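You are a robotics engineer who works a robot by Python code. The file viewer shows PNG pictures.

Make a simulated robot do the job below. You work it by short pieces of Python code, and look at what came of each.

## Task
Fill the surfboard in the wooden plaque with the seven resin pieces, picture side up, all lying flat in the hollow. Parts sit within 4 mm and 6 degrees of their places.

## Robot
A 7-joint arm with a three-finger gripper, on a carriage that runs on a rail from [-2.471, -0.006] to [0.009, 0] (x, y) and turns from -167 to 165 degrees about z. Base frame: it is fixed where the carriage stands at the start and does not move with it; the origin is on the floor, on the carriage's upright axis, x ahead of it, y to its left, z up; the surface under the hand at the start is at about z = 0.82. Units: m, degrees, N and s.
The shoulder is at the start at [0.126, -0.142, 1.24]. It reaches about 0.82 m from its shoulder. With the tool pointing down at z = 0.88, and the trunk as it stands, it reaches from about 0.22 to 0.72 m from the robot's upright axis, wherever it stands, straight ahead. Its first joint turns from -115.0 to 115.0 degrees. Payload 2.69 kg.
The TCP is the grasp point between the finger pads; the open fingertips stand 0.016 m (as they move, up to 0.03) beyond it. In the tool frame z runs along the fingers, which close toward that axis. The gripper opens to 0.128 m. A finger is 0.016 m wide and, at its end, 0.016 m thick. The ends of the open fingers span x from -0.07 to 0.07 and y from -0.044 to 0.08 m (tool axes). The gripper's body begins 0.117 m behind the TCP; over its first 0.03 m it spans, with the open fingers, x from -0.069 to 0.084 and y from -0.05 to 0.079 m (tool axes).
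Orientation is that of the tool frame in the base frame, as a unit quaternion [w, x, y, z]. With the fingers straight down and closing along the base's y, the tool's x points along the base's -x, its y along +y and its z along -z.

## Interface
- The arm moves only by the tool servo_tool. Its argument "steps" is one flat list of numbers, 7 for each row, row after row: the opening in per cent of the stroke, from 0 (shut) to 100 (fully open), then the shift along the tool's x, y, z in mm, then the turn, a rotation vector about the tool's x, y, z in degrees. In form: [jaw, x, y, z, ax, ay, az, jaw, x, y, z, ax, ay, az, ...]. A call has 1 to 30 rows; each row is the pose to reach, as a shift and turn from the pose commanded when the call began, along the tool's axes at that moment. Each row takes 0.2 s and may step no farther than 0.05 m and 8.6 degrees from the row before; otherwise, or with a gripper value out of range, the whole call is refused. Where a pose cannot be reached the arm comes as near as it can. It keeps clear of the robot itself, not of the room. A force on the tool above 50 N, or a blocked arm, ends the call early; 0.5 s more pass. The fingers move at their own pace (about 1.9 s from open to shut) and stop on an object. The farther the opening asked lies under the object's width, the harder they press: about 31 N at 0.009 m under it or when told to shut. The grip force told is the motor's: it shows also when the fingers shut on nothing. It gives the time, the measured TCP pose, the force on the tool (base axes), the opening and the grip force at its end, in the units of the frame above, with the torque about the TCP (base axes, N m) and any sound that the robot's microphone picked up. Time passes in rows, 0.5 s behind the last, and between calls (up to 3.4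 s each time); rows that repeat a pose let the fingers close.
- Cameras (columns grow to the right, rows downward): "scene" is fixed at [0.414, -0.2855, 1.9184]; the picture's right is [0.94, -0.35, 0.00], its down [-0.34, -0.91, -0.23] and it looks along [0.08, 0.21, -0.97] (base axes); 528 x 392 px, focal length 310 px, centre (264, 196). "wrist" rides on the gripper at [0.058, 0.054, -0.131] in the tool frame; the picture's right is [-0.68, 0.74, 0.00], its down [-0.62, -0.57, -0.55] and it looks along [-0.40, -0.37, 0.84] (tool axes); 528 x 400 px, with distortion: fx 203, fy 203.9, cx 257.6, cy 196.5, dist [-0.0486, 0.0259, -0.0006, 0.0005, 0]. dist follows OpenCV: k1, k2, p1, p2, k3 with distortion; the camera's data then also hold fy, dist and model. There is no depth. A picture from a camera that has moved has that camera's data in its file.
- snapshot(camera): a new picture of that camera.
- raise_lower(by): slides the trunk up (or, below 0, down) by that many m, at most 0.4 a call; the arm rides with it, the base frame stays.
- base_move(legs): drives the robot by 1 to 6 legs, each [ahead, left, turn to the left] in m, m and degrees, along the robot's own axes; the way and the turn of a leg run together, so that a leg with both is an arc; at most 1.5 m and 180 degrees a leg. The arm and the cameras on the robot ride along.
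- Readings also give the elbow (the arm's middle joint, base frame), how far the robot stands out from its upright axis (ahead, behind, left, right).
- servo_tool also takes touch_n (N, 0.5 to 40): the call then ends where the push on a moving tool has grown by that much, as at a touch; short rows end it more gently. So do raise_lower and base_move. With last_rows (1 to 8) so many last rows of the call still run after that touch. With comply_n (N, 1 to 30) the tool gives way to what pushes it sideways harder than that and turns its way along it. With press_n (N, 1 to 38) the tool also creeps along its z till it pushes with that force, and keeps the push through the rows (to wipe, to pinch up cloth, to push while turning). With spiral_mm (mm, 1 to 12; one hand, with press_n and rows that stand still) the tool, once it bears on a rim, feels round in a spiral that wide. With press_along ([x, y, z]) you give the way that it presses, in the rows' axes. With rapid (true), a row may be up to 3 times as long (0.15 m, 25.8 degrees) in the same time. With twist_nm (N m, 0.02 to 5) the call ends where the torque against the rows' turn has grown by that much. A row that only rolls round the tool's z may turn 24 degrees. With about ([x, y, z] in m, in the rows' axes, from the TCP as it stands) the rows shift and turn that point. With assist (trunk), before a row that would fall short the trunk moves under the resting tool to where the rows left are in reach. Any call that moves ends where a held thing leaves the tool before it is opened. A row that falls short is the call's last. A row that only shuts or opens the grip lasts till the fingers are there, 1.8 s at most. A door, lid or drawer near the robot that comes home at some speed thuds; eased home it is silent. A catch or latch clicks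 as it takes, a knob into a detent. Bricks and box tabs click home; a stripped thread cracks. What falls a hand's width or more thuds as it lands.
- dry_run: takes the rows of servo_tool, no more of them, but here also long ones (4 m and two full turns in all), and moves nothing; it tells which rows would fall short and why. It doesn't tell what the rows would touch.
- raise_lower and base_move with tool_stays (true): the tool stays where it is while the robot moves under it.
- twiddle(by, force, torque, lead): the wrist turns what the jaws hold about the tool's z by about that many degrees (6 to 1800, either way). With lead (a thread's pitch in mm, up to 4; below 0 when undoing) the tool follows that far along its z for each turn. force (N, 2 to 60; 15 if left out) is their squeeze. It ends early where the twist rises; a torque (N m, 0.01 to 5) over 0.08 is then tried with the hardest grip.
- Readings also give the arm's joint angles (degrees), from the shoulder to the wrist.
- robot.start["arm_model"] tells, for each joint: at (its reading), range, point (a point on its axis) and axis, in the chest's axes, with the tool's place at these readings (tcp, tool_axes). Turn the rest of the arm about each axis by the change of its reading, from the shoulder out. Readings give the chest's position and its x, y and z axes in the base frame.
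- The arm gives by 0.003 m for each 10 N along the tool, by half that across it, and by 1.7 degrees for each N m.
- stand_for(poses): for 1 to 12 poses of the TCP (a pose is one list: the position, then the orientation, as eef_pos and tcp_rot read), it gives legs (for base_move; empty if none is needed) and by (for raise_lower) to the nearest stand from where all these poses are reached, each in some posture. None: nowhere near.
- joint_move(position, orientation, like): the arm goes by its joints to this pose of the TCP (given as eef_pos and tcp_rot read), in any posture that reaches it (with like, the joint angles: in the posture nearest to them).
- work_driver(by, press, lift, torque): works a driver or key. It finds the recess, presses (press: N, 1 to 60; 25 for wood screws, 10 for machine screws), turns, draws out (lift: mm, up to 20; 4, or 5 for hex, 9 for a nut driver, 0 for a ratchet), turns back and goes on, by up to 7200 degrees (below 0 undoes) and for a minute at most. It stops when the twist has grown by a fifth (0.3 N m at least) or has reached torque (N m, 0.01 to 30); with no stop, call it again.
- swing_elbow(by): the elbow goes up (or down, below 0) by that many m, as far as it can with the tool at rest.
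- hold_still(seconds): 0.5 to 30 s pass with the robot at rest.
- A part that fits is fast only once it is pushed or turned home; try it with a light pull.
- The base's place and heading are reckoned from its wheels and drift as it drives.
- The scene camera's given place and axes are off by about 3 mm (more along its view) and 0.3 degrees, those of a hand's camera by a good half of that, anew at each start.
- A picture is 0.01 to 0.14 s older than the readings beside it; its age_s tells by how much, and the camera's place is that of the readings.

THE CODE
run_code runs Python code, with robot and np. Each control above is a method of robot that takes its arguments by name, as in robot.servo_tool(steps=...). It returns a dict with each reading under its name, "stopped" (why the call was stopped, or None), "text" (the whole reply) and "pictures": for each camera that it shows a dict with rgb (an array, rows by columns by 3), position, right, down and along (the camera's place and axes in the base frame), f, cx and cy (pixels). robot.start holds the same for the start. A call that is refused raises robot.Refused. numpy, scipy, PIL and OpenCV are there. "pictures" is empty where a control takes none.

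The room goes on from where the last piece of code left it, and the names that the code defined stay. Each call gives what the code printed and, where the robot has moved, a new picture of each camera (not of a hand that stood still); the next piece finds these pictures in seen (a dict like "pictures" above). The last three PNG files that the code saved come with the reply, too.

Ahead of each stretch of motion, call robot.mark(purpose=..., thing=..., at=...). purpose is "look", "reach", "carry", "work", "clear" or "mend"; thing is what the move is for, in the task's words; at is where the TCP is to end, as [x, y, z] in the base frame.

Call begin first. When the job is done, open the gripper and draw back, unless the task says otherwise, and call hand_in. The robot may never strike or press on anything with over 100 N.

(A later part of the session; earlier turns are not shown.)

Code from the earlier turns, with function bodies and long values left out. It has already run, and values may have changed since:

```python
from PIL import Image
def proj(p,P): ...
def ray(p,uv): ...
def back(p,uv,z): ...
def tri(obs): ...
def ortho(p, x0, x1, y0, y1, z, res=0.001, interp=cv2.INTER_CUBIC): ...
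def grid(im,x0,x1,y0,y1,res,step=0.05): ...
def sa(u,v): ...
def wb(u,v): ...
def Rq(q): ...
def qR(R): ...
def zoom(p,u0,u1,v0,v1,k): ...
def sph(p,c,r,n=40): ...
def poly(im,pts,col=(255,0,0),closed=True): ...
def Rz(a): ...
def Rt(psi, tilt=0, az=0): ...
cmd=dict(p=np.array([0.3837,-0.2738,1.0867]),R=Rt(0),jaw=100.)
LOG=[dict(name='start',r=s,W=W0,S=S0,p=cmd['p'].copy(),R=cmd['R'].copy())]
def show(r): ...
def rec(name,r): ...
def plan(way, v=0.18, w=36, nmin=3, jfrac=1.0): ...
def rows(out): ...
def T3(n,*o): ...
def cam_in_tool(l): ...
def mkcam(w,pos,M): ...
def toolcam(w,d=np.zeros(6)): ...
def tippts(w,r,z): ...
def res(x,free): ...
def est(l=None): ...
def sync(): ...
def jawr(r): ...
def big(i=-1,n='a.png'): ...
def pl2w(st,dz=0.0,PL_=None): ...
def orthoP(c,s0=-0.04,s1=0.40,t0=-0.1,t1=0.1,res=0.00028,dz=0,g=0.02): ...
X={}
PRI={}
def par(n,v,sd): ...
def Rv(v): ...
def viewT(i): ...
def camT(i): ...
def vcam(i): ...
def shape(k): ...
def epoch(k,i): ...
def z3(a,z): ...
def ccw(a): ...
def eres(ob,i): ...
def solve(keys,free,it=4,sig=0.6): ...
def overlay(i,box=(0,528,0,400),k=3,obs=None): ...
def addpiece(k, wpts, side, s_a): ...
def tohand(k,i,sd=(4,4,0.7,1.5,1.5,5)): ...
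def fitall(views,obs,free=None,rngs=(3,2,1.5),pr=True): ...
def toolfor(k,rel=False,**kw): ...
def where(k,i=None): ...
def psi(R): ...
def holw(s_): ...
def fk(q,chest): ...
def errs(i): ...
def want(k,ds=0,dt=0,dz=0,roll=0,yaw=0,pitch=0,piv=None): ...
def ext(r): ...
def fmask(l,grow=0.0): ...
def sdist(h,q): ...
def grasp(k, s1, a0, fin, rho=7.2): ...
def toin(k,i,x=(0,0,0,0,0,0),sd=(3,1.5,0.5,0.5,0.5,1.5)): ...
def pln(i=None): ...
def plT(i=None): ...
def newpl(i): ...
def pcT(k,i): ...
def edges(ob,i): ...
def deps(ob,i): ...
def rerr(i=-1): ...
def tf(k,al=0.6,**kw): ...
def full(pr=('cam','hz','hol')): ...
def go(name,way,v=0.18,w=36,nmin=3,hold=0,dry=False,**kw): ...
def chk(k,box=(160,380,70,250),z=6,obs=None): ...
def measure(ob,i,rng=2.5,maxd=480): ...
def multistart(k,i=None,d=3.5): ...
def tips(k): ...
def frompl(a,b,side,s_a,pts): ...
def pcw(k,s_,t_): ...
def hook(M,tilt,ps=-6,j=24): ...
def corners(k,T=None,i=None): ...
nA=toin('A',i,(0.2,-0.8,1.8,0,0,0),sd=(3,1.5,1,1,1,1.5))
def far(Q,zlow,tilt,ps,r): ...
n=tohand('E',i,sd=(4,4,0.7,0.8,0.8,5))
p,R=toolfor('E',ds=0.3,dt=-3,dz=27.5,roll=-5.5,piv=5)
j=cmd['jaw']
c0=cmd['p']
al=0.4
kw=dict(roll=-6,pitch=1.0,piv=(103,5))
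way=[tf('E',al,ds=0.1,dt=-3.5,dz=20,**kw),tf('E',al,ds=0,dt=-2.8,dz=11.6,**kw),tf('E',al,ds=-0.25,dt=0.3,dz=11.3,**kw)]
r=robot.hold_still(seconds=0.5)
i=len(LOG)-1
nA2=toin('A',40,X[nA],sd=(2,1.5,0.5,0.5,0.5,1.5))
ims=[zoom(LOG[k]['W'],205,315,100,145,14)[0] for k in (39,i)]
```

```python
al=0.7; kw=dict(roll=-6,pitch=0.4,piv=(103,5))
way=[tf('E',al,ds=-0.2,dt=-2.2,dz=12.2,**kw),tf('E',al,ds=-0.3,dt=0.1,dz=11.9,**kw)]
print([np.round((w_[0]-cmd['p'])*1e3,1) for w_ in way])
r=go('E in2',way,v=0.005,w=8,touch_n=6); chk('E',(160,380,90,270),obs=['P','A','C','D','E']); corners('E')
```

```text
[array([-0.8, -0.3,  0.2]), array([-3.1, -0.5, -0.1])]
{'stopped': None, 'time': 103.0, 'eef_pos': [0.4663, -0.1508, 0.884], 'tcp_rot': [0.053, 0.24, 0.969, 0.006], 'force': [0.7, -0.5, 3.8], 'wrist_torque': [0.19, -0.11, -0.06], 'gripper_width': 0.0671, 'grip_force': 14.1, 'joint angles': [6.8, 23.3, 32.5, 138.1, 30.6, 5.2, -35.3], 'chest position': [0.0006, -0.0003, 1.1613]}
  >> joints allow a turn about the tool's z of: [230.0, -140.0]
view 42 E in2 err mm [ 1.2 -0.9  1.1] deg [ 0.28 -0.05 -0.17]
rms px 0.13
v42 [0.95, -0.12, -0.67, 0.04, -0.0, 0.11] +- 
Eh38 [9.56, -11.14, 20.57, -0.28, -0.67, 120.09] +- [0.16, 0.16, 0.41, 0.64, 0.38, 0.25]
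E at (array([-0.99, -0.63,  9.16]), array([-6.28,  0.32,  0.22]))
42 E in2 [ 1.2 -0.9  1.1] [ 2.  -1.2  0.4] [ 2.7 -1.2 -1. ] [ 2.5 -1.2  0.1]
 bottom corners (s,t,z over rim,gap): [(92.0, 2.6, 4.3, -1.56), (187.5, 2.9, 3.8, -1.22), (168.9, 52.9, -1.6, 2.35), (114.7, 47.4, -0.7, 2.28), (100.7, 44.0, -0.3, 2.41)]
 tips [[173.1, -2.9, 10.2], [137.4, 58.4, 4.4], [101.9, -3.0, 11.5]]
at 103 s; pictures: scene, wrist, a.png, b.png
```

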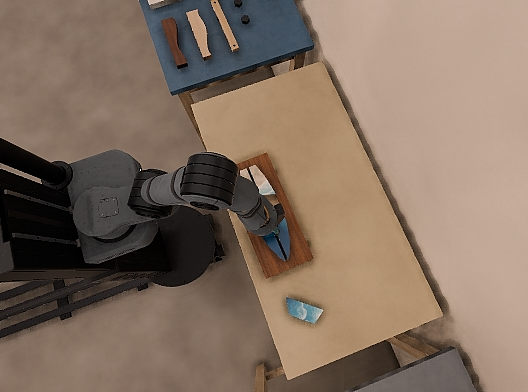

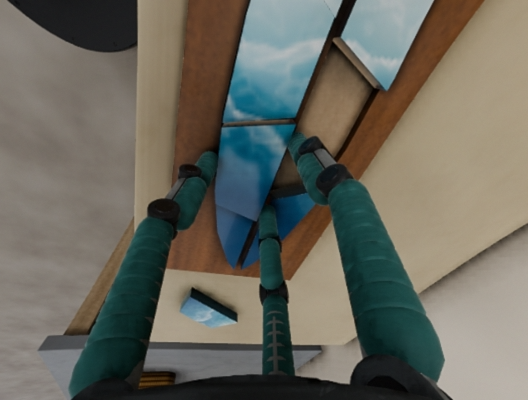

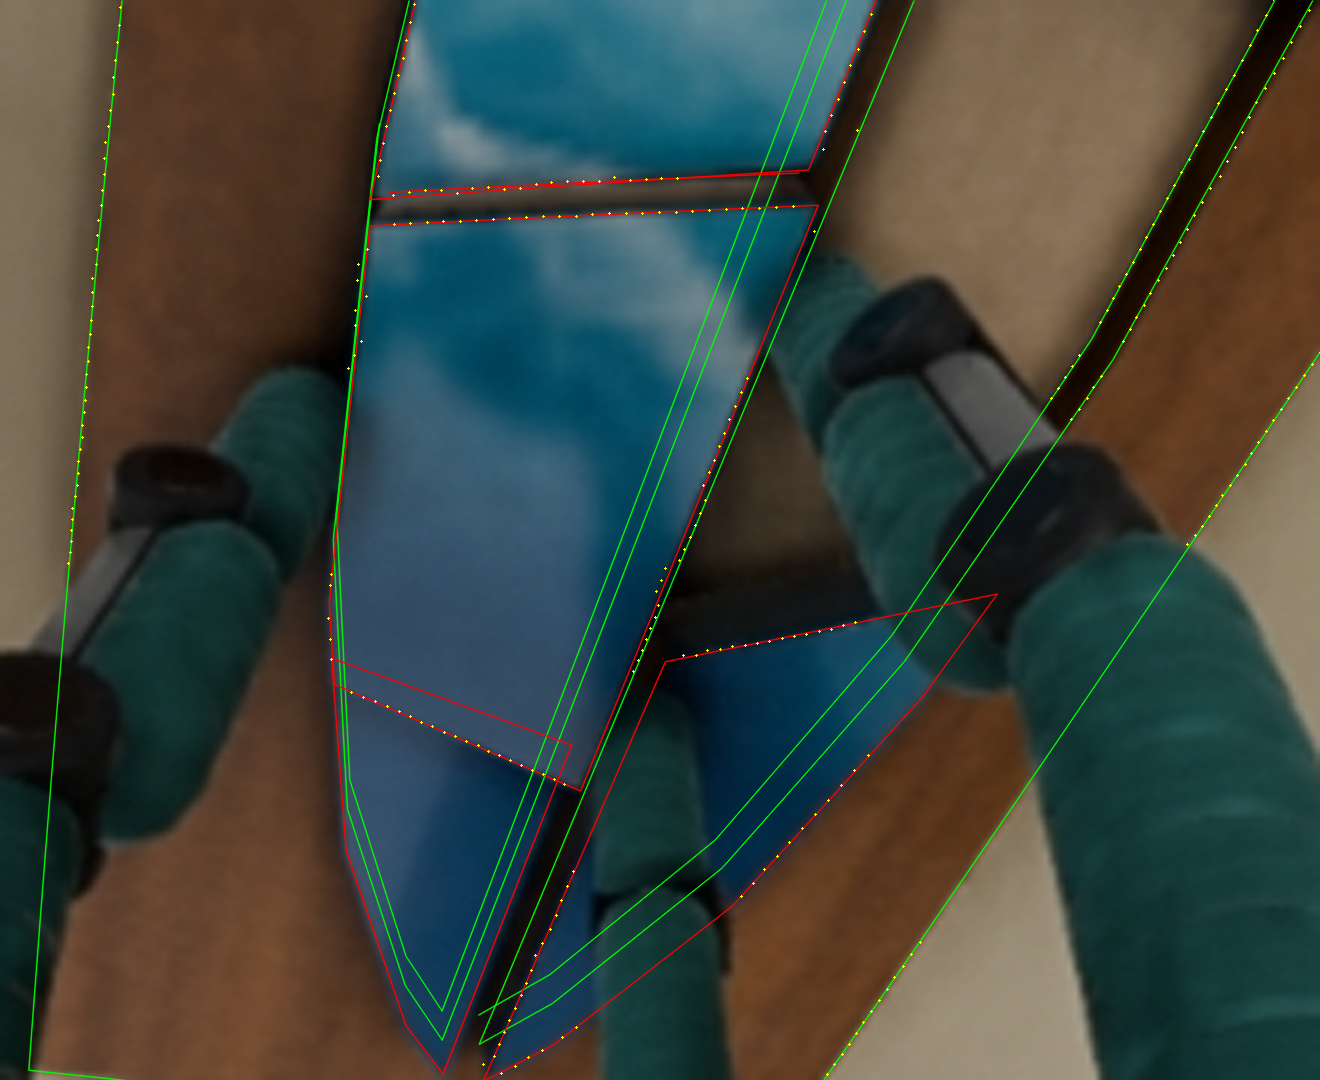

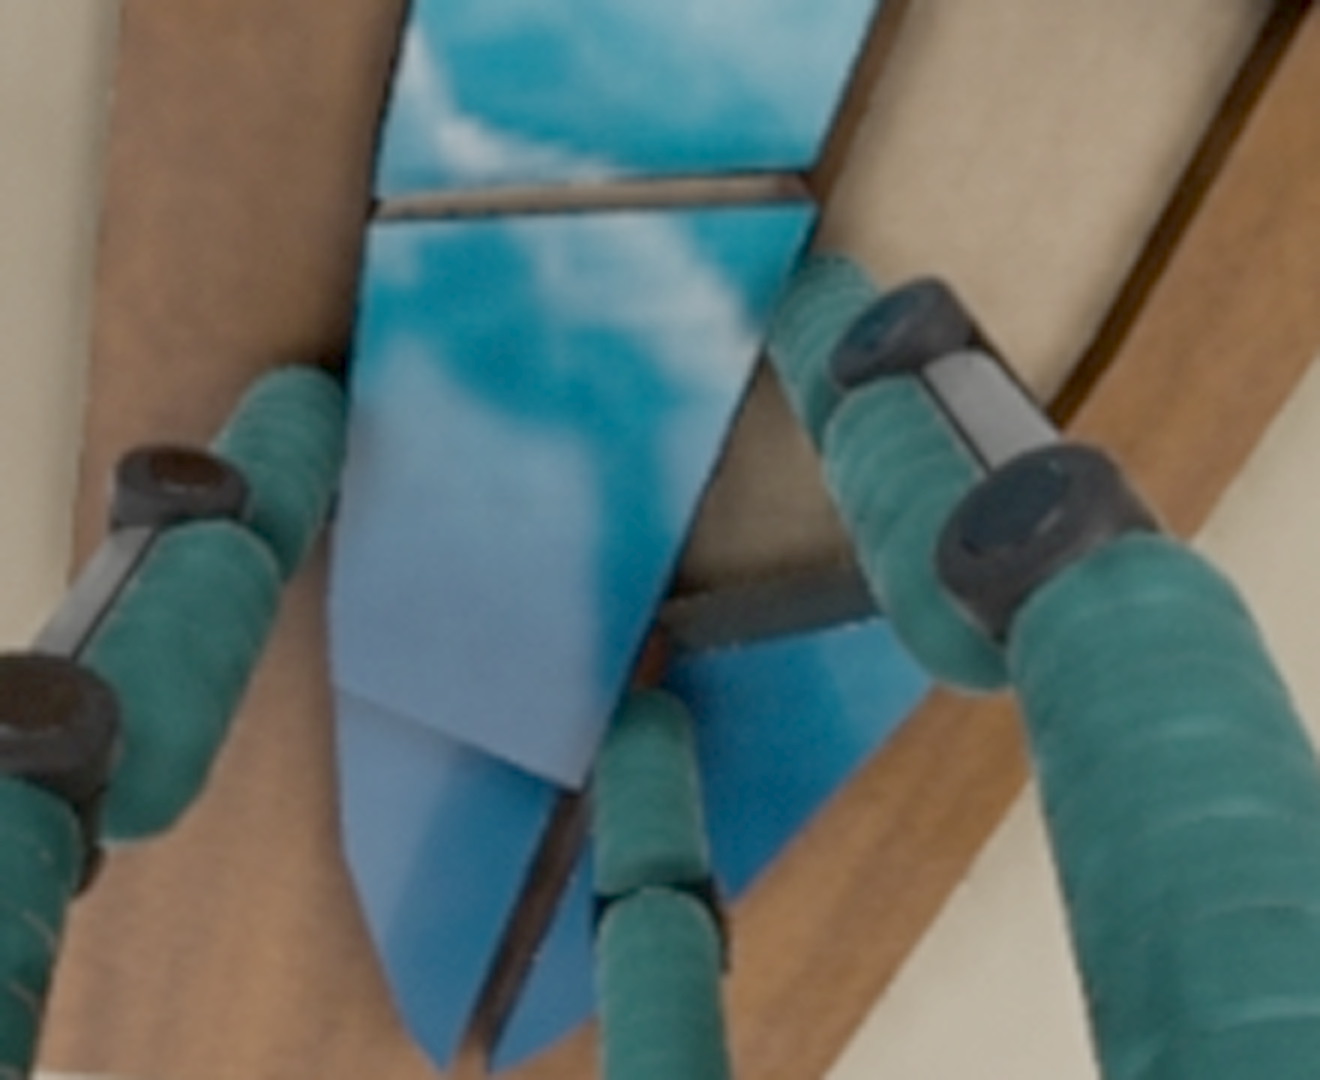

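```python
Rp_=plT()[1]
r=go('E in3',[(cmd['p']+Rp_@[0.0004,0.0022,0.0004],cmd['R'],cmd['jaw'])],v=0.004,touch_n=8); chk('E',(160,380,90,270),obs=['P','A','C','D','E']); corners('E')
```

```text
{'stopped': None, 'time': 104.1, 'eef_pos': [0.4647, -0.1502, 0.8832], 'tcp_rot': [0.053, 0.239, 0.97, 0.004], 'force': [2.7, 0.9, -1.2], 'wrist_torque': [0.05, -0.15, -0.02], 'gripper_width': 0.0671, 'grip_force': 14.1, 'joint angles': [6.0, 24.3, 32.3, 138.6, 31.8, 4.6, -36.6], 'chest position': [0.0011, -0.0001, 1.1615]}
  >> joints allow a turn about the tool's z of: [240.0, -140.0]
view 43 E in3 err mm [ 1.8 -0.6 -0.1] deg [ 0.05  0.01 -0.05]
rms px 0.125
v43 [0.31, -0.58, -0.53, 0.01, 0.0, 0.0] +- 
Eh38 [9.68, -11.15, 20.51, -0.11, -0.78, 119.97] +- [0.16, 0.15, 0.4, 0.64, 0.37, 0.24]
E at (array([0.13, 1.51, 8.94]), array([-6.02,  0.48,  0.15]))
43 E in3 [ 1.8 -0.6 -0.1] [ 3.   1.  -0.1] [ 3.7 -0.3 -0.9] [ 2.7 -0.4 -0.7]
 bottom corners (s,t,z over rim,gap): [(93.1, 4.8, 4.1, 0.69), (188.5, 5.0, 3.3, 0.9), (170.0, 55.1, -1.8, 0.29), (115.8, 49.7, -0.8, 0.28), (101.7, 46.2, -0.3, 0.41)]
 tips [[174.2, -0.9, 9.7], [138.4, 60.4, 4.1], [103.0, -1.0, 11.3]]
at 104 s; pictures: scene, wrist, a.png, b.png
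```

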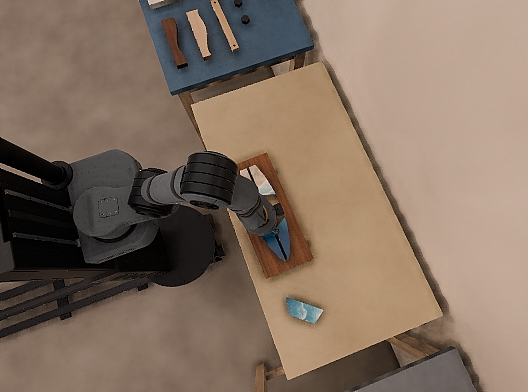

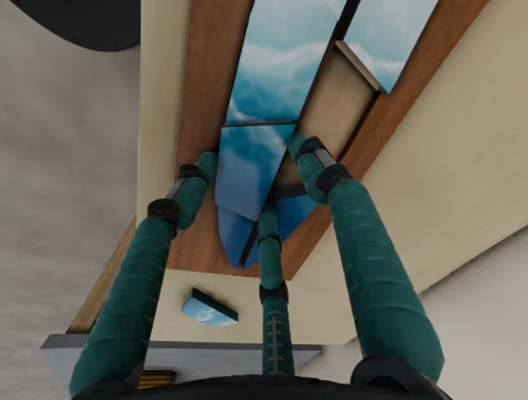

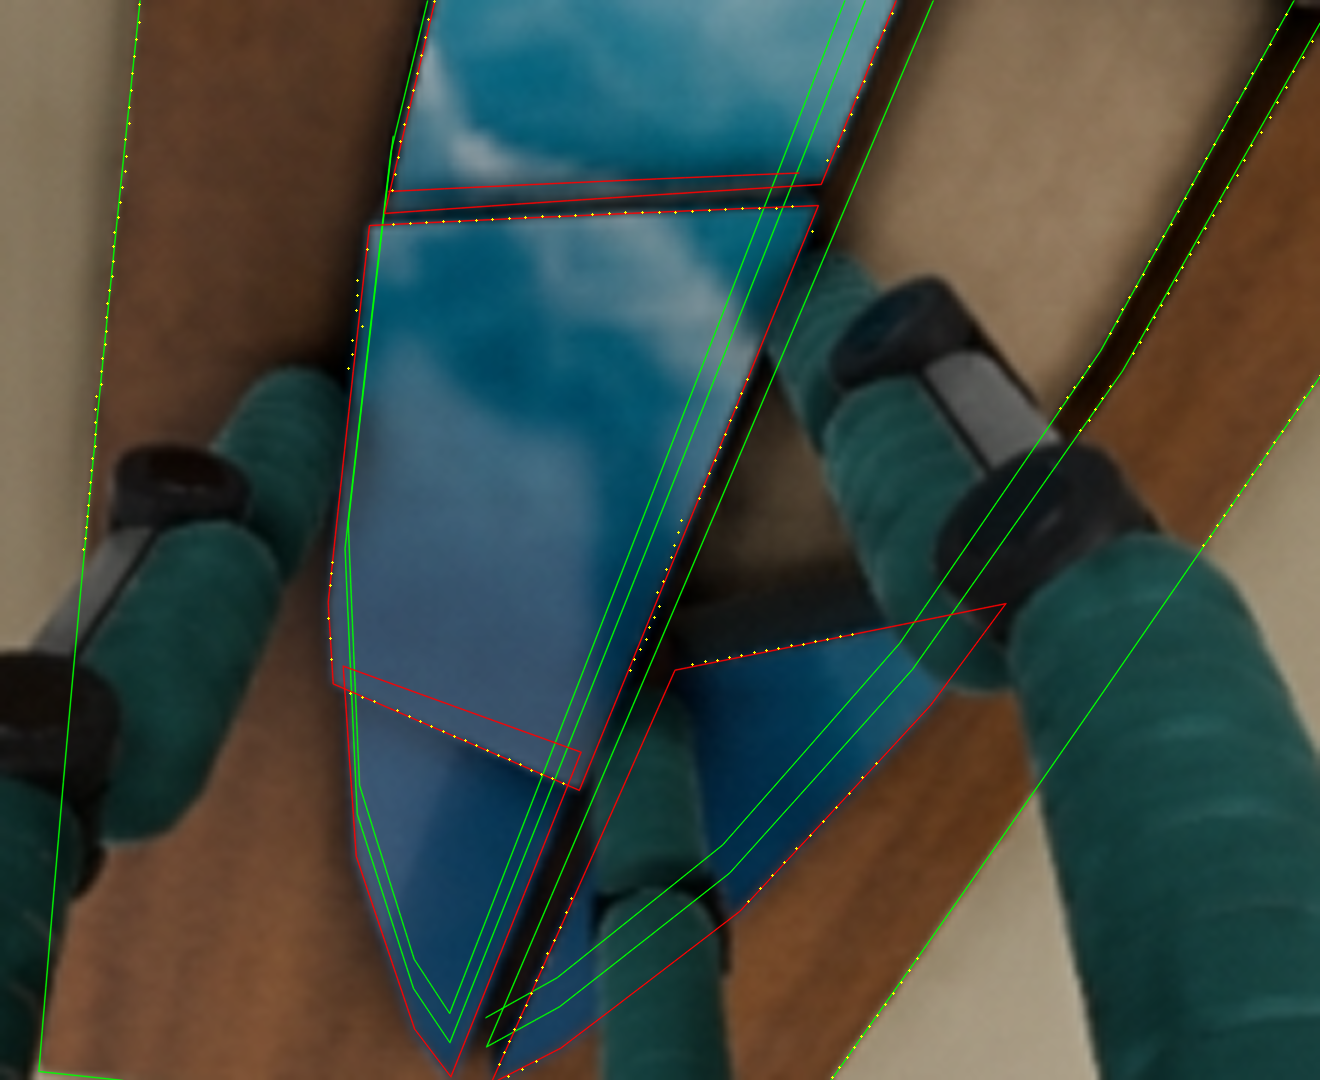

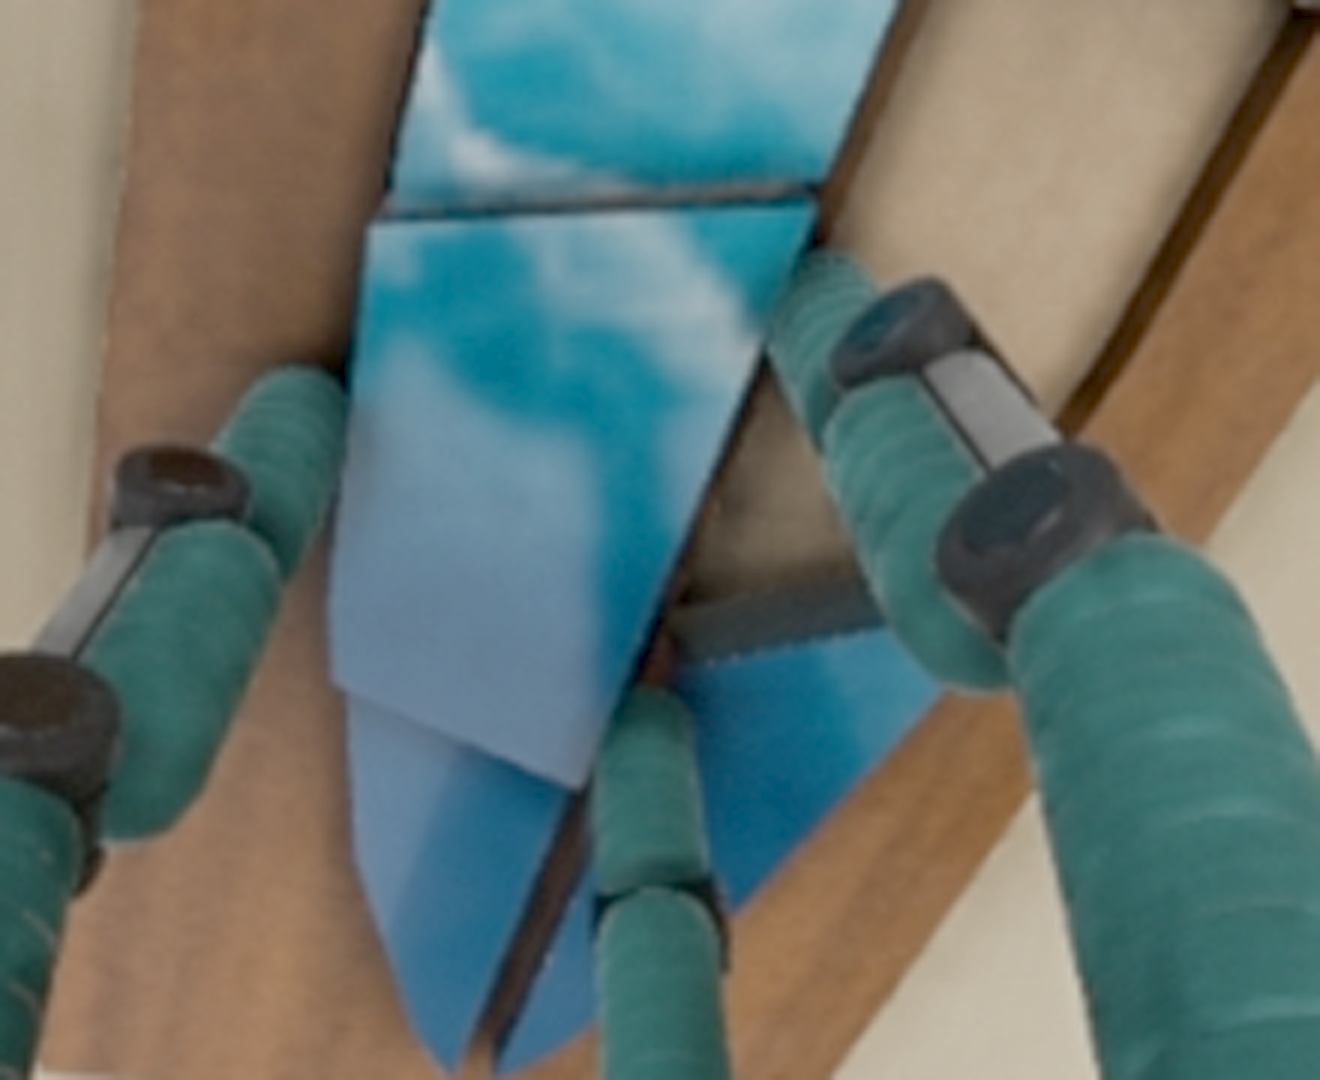

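```python
robot.mark(purpose='clear',thing='blue middle resin piece',at=[float(v) for v in cmd['p']+[0,0,0.03]])
r=go('E open',[(cmd['p'],cmd['R'],63)],nmin=1); nE=toin('E',len(LOG)-1,(0,-0.5,1.9,0,0,0),sd=(3,1.5,3,3,3,1.5))
chk('E',(160,380,90,270),obs=['P','A','C','D','E']); corners('E')
```

```text
{'stopped': None, 'time': 105.0, 'eef_pos': [0.4642, -0.15, 0.8824], 'tcp_rot': [0.053, 0.239, 0.97, 0.004], 'force': [-0.2, 0.4, -0.1], 'wrist_torque': [0.0, -0.01, 0.0], 'gripper_width': 0.0813, 'grip_force': 0.0, 'joint angles': [5.1, 25.8, 32.5, 138.6, 33.2, 4.5, -38.6], 'chest position': [-0.0004, 0.0003, 1.1609]}
  >> mean force: [1.21, 0.15, 0.01]
  >> joints allow a turn about the tool's z of: [240.0, -140.0]
view 44 E open err mm [ 1.3 -0.4 -0.9] deg [ 0.05  0.01 -0.05]
rms px 0.145
v44 [0.44, -0.56, -0.24, 0.05, 0.03, 0.09] +- 
Ei44 [-0.23, -0.09, 2.34, -0.55, -1.34, 0.61] +- [0.32, 0.13, 0.61, 1.15, 0.58, 0.24]
E at (array([-0.23, -0.09,  2.34]), array([-0.55, -1.35,  0.61]))
44 E open [ 1.3 -0.4 -0.9] [ 0.2  0.2 -0.9] [ 0.8  0.2 -2.4] [ 1.2 -0.7 -1.1]
 bottom corners (s,t,z over rim,gap): [(93.5, 4.3, -6.5, 0.17), (188.9, 5.3, -4.2, 1.2), (170.0, 55.5, -5.2, -0.13), (115.9, 49.6, -6.4, 0.37), (101.8, 46.0, -6.7, 0.65)]
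 tips [[180.2, -2.7, 11.1], [138.2, 69.2, 4.6], [96.7, -2.8, 12.9]]
at 105 s; pictures: scene, wrist, a.png, b.png
```

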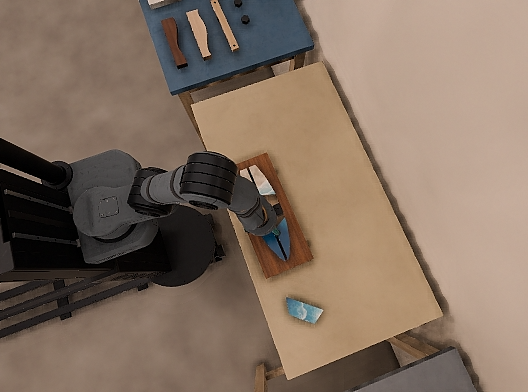

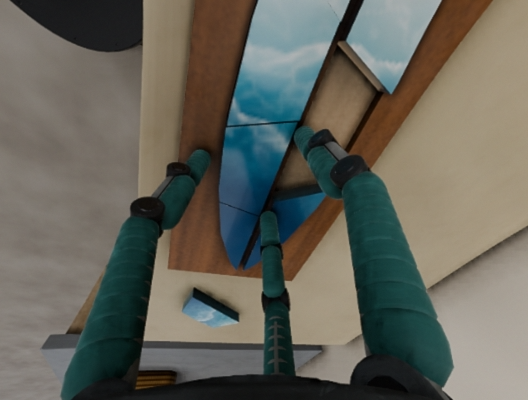

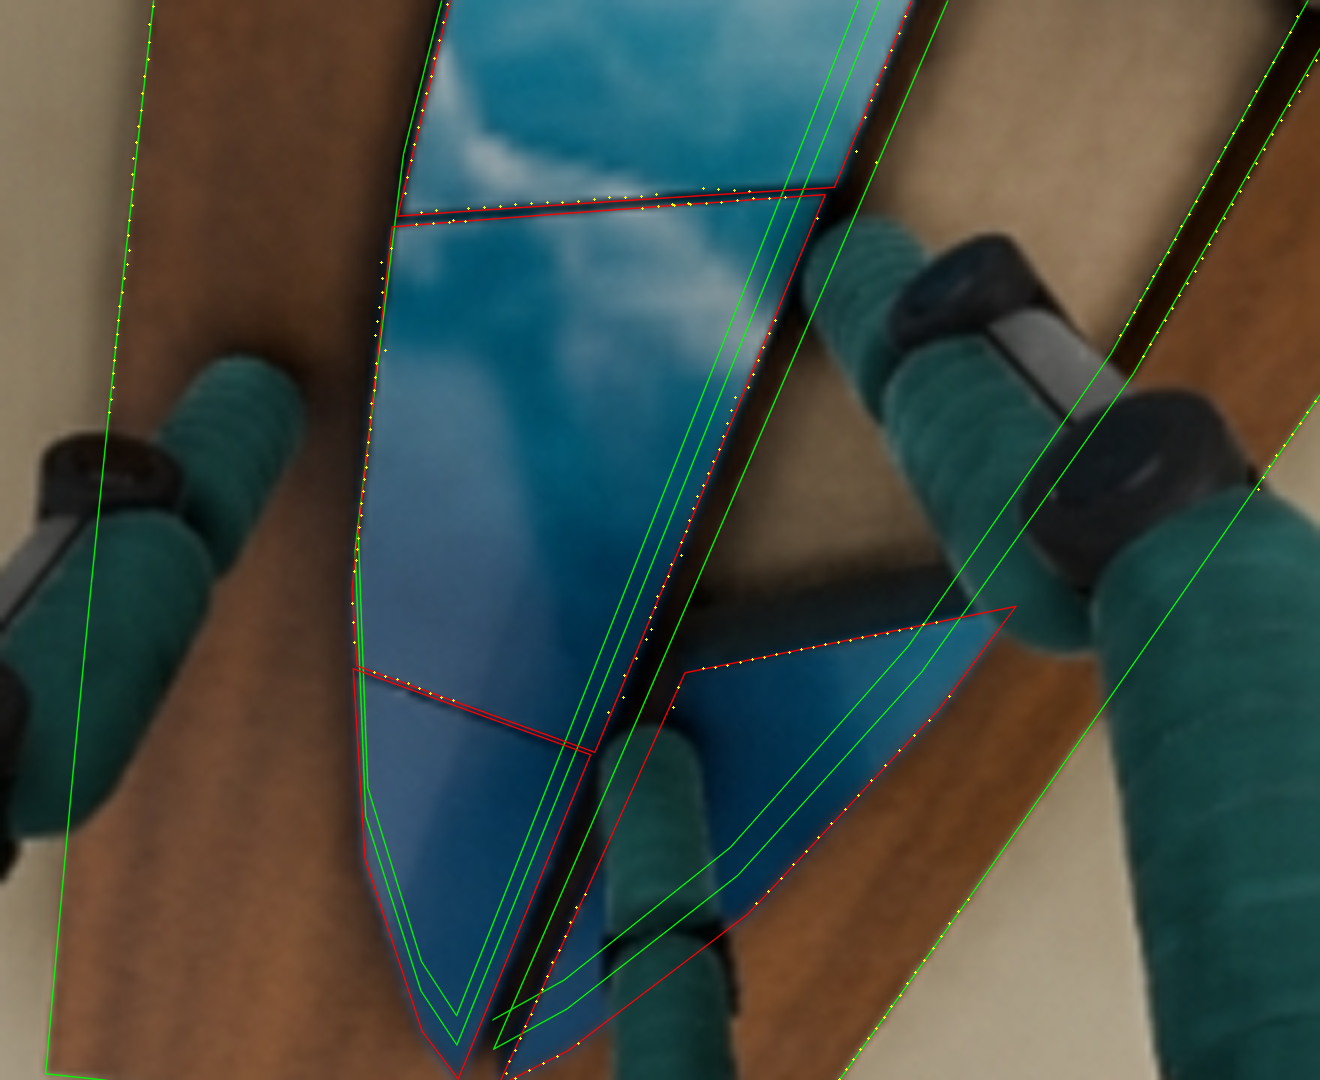

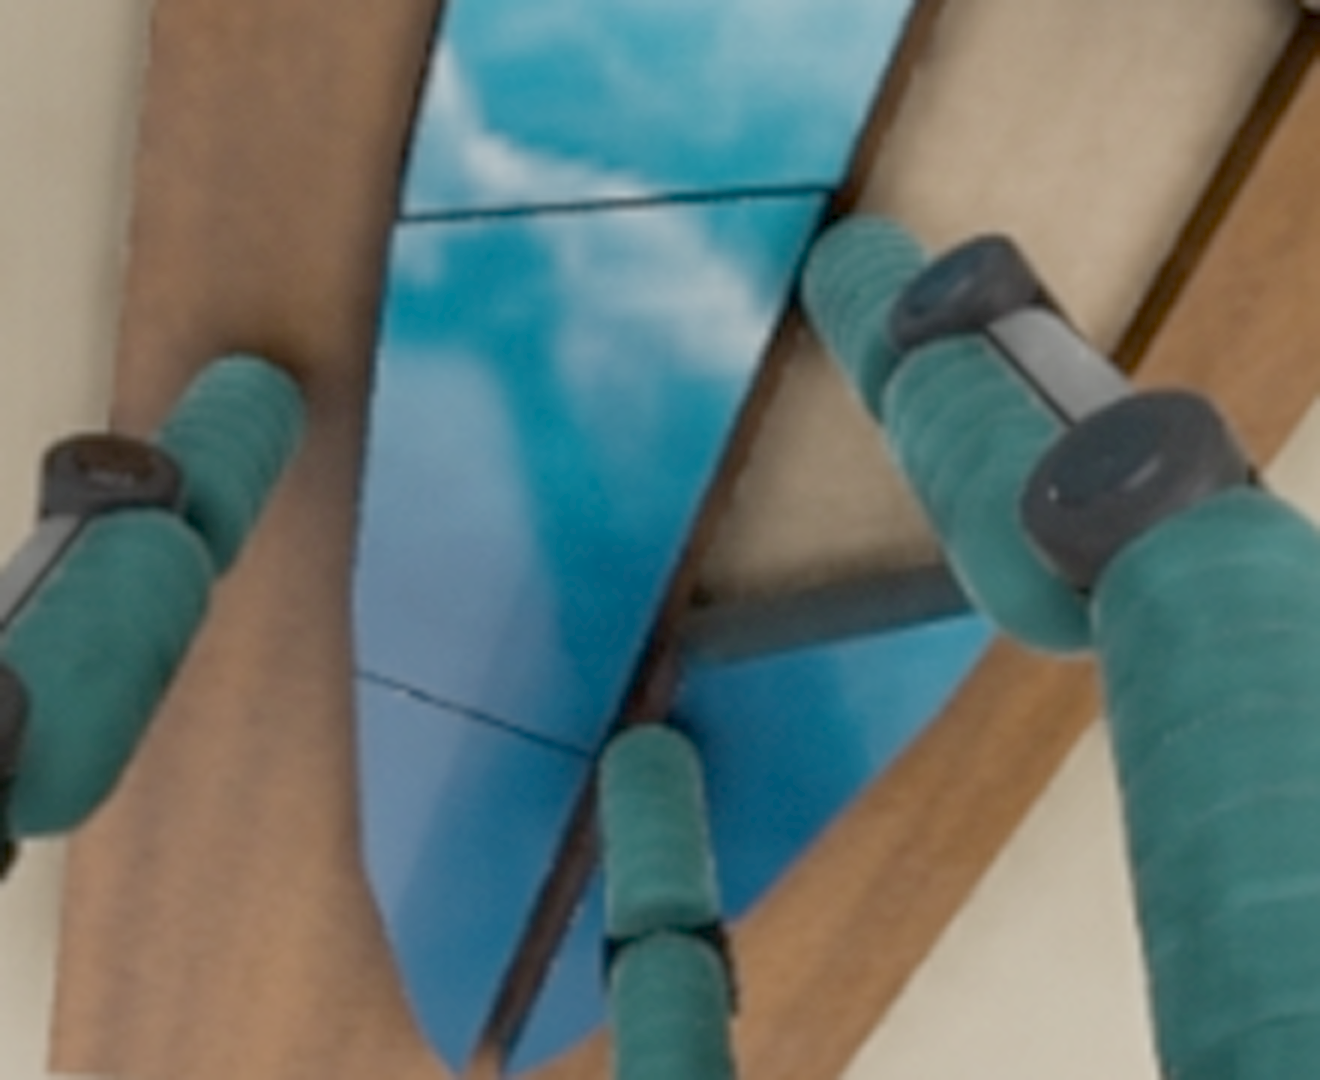

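```python
PRI[nE][1][2:5]=[1,1,1]
xy,ps,rg=grasp('G',180,-90,3)
robot.mark(purpose='reach',thing='large wave resin piece',at=[float(xy[0]),float(xy[1]),0.858])
r=go('G hover',[(cmd['p']+[0.001,-0.001,0.024],Rt(-28),63),([0.472,-0.21,0.92],Rt(-44),74),([xy[0]-0.002,xy[1]+0.025,0.908],Rt(ps),74),([*xy,0.884],Rt(ps),74)],v=0.17,w=39,hold=1)
full(('cam','hz','shG')); errs(len(LOG)-1)
Image.fromarray(overlay(len(LOG)-1)).save('a.png')
```

```text
G fingers [[180.0, -63.5], [217.9, 2.2], [142.1, 2.2]] r 43.8 a -90.0 xy [ 0.4913 -0.4516] psi -98.6 psi end 32.2 jaw 56.6 2.5637979419682884e-29
{'stopped': None, 'time': 108.3, 'eef_pos': [0.4932, -0.4524, 0.8827], 'tcp_rot': [0.001, 0.757, 0.654, -0.001], 'force': [0.6, 0.6, 0.4], 'wrist_torque': [-0.02, -0.03, -0.01], 'gripper_width': 0.0951, 'grip_force': 0.0, 'joint angles': [33.1, 17.5, 60.3, 66.3, -17.0, 62.5, 31.1], 'chest position': [-0.0003, 0.0004, 1.1604]}
  >> joints allow a turn about the tool's z of: [150.0, -210.0]
view 45 G hover err mm [ 1.9 -0.8 -1.3] deg [-0.16  0.01  0.25]
cam [1.17, 0.55, 2.4, 0.1, -0.27, -0.07]
hz [819.6, 16.01, 7.67]
shG [113.5, -5.0, 242.45, -5.0, 226.09, -55.62, 173.21, -56.32, 138.02, -52.45]
pl [492.94, -288.0, 843.41, 92.2]
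pl8 [492.76, -288.1, 844.26, 92.19]
v45 [-0.33, 0.3, -0.36, -0.06, -0.01, -0.05]
Di9 [0.17, 1.0, 1.95, -0.31, -0.02, 0.02]
Bi15 [-0.49, -0.13, 1.77, 0.3, 0.13, 0.3]
Ci21 [-1.16, 0.61, 1.94, -0.23, 0.06, -0.03]
Fi33 [-1.1, -0.97, 1.89, -0.12, 0.37, 0.22]
Ei44 [-0.2, -0.09, 2.22, -0.46, -0.99, 0.44]
G0 [480.41, -461.81, -38.52]
Ai40 [-0.07, -0.76, 1.8, -0.81, 0.45, 0.22]
45 G hover [ 1.9 -0.8 -1.3] [ 2.8 -1.4 -1.4] [ 1.1 -1.1 -2.7] [ 2.  -0.8 -1.7]
at 108 s; pictures: scene, wrist, a.png
```

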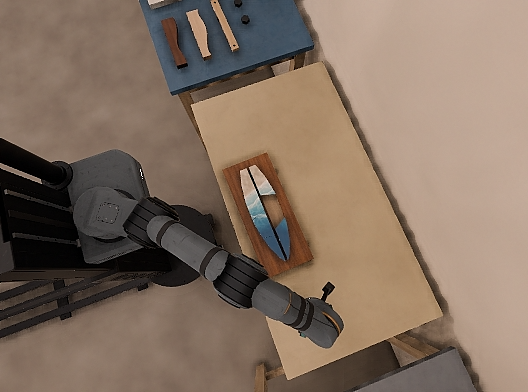

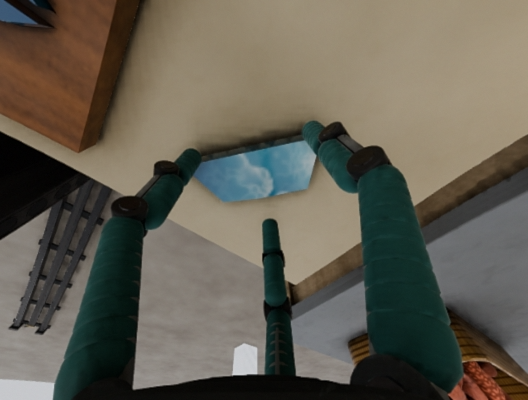

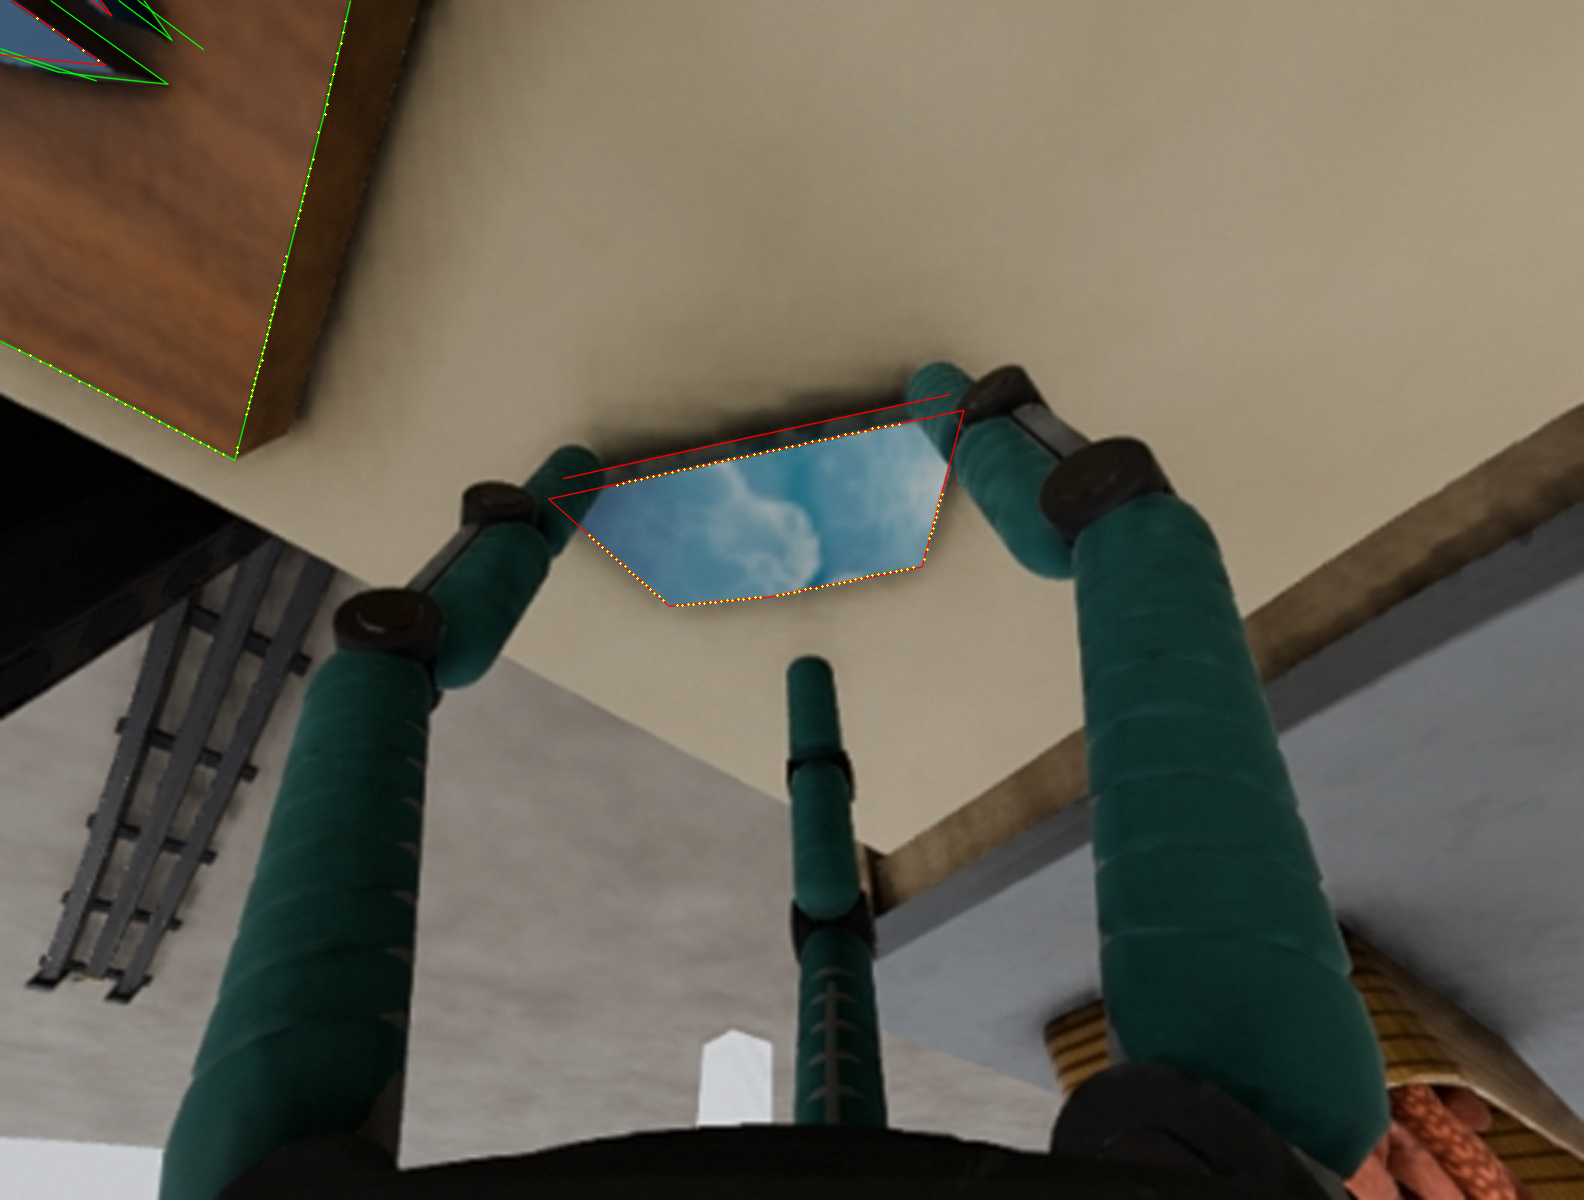

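```python
xy,ps,rg=grasp('G',180,-90,3)
r=go('G down',[([*xy,0.8583],Rt(ps),72)],v=0.05,touch_n=5)
i=len(LOG)-1; ov=835.6-viewT(i)[0][2]+ext(rg)*1000; print('overlap',ov)
if not r['stopped'] and 7.9<ov<10.5:
    r=go('G grip',[(cmd['p'],cmd['R'],jawr(rg)-4)],nmin=1)
    i=len(LOG)-1; n=tohand('G',i,sd=(4,4,0.7,0.8,0.8,5)); multistart('G',d=2); chk('G',(160,380,90,270),obs=['G']); tips('G')
```

```text
G fingers [[180.0, -63.4], [217.9, 2.2], [142.1, 2.2]] r 43.8 a -90.0 xy [ 0.491  -0.4514] psi -98.5 psi end 32.2 jaw 56.6 1.1107161545511846e-26
{'stopped': None, 'time': 109.9, 'eef_pos': [0.4921, -0.4522, 0.8568], 'tcp_rot': [0.0, 0.757, 0.653, 0.0], 'force': [0.2, -0.1, 0.5], 'wrist_torque': [-0.03, 0.03, 0.02], 'gripper_width': 0.092, 'grip_force': 0.1, 'joint angles': [32.6, 18.1, 63.3, 66.4, -15.8, 58.8, 32.1], 'chest position': [-0.0004, 0.0003, 1.1604]}
  >> joints allow a turn about the tool's z of: [150.0, -210.0]
view 46 G down err mm [ 1.1 -0.8 -1.5] deg [0.   0.   0.09]
overlap 9.057270321769256
{'stopped': None, 'time': 111.0, 'eef_pos': [0.4921, -0.4522, 0.8569], 'tcp_rot': [0.001, 0.757, 0.653, -0.001], 'force': [-0.2, 0.0, 0.7], 'wrist_torque': [0.03, 0.0, -0.04], 'gripper_width': 0.0725, 'grip_force': 15.5, 'joint angles': [32.6, 18.1, 63.3, 66.4, -15.8, 58.8, 32.1], 'chest position': [-0.0003, 0.0003, 1.1604]}
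  >> mean force: [0.13, -0.08, 0.13]
  >> joints allow a turn about the tool's z of: [150.0, -210.0]
view 47 G grip err mm [ 1.1 -0.8 -1.4] deg [-0.16  0.01  0.09]
rms px 0.1
v47 [0.0, 0.0, 0.0, -0.0, -0.0, -0.0] +- 
Gh47 [-11.65, -10.24, 21.54, 0.53, 0.1, 59.94] +- [0.28, 0.55, 0.61, 0.45, 0.68, 0.46]
G at (array([-351.12,   52.7 ,  -16.32]), array([   0.3 ,   -0.4 , -130.68]))
47 G grip [ 1.1 -0.8 -1.4] [ 2.8  0.6 -1.3] [ 1.1  0.2 -2.2] [ 2.  -0.1 -1.4]
tips [[219.2, 2.7, -9.0], [143.3, 2.6, -9.1], [181.3, -63.1, -8.4]]
at 111 s; pictures: scene, wrist, a.png, b.png
```

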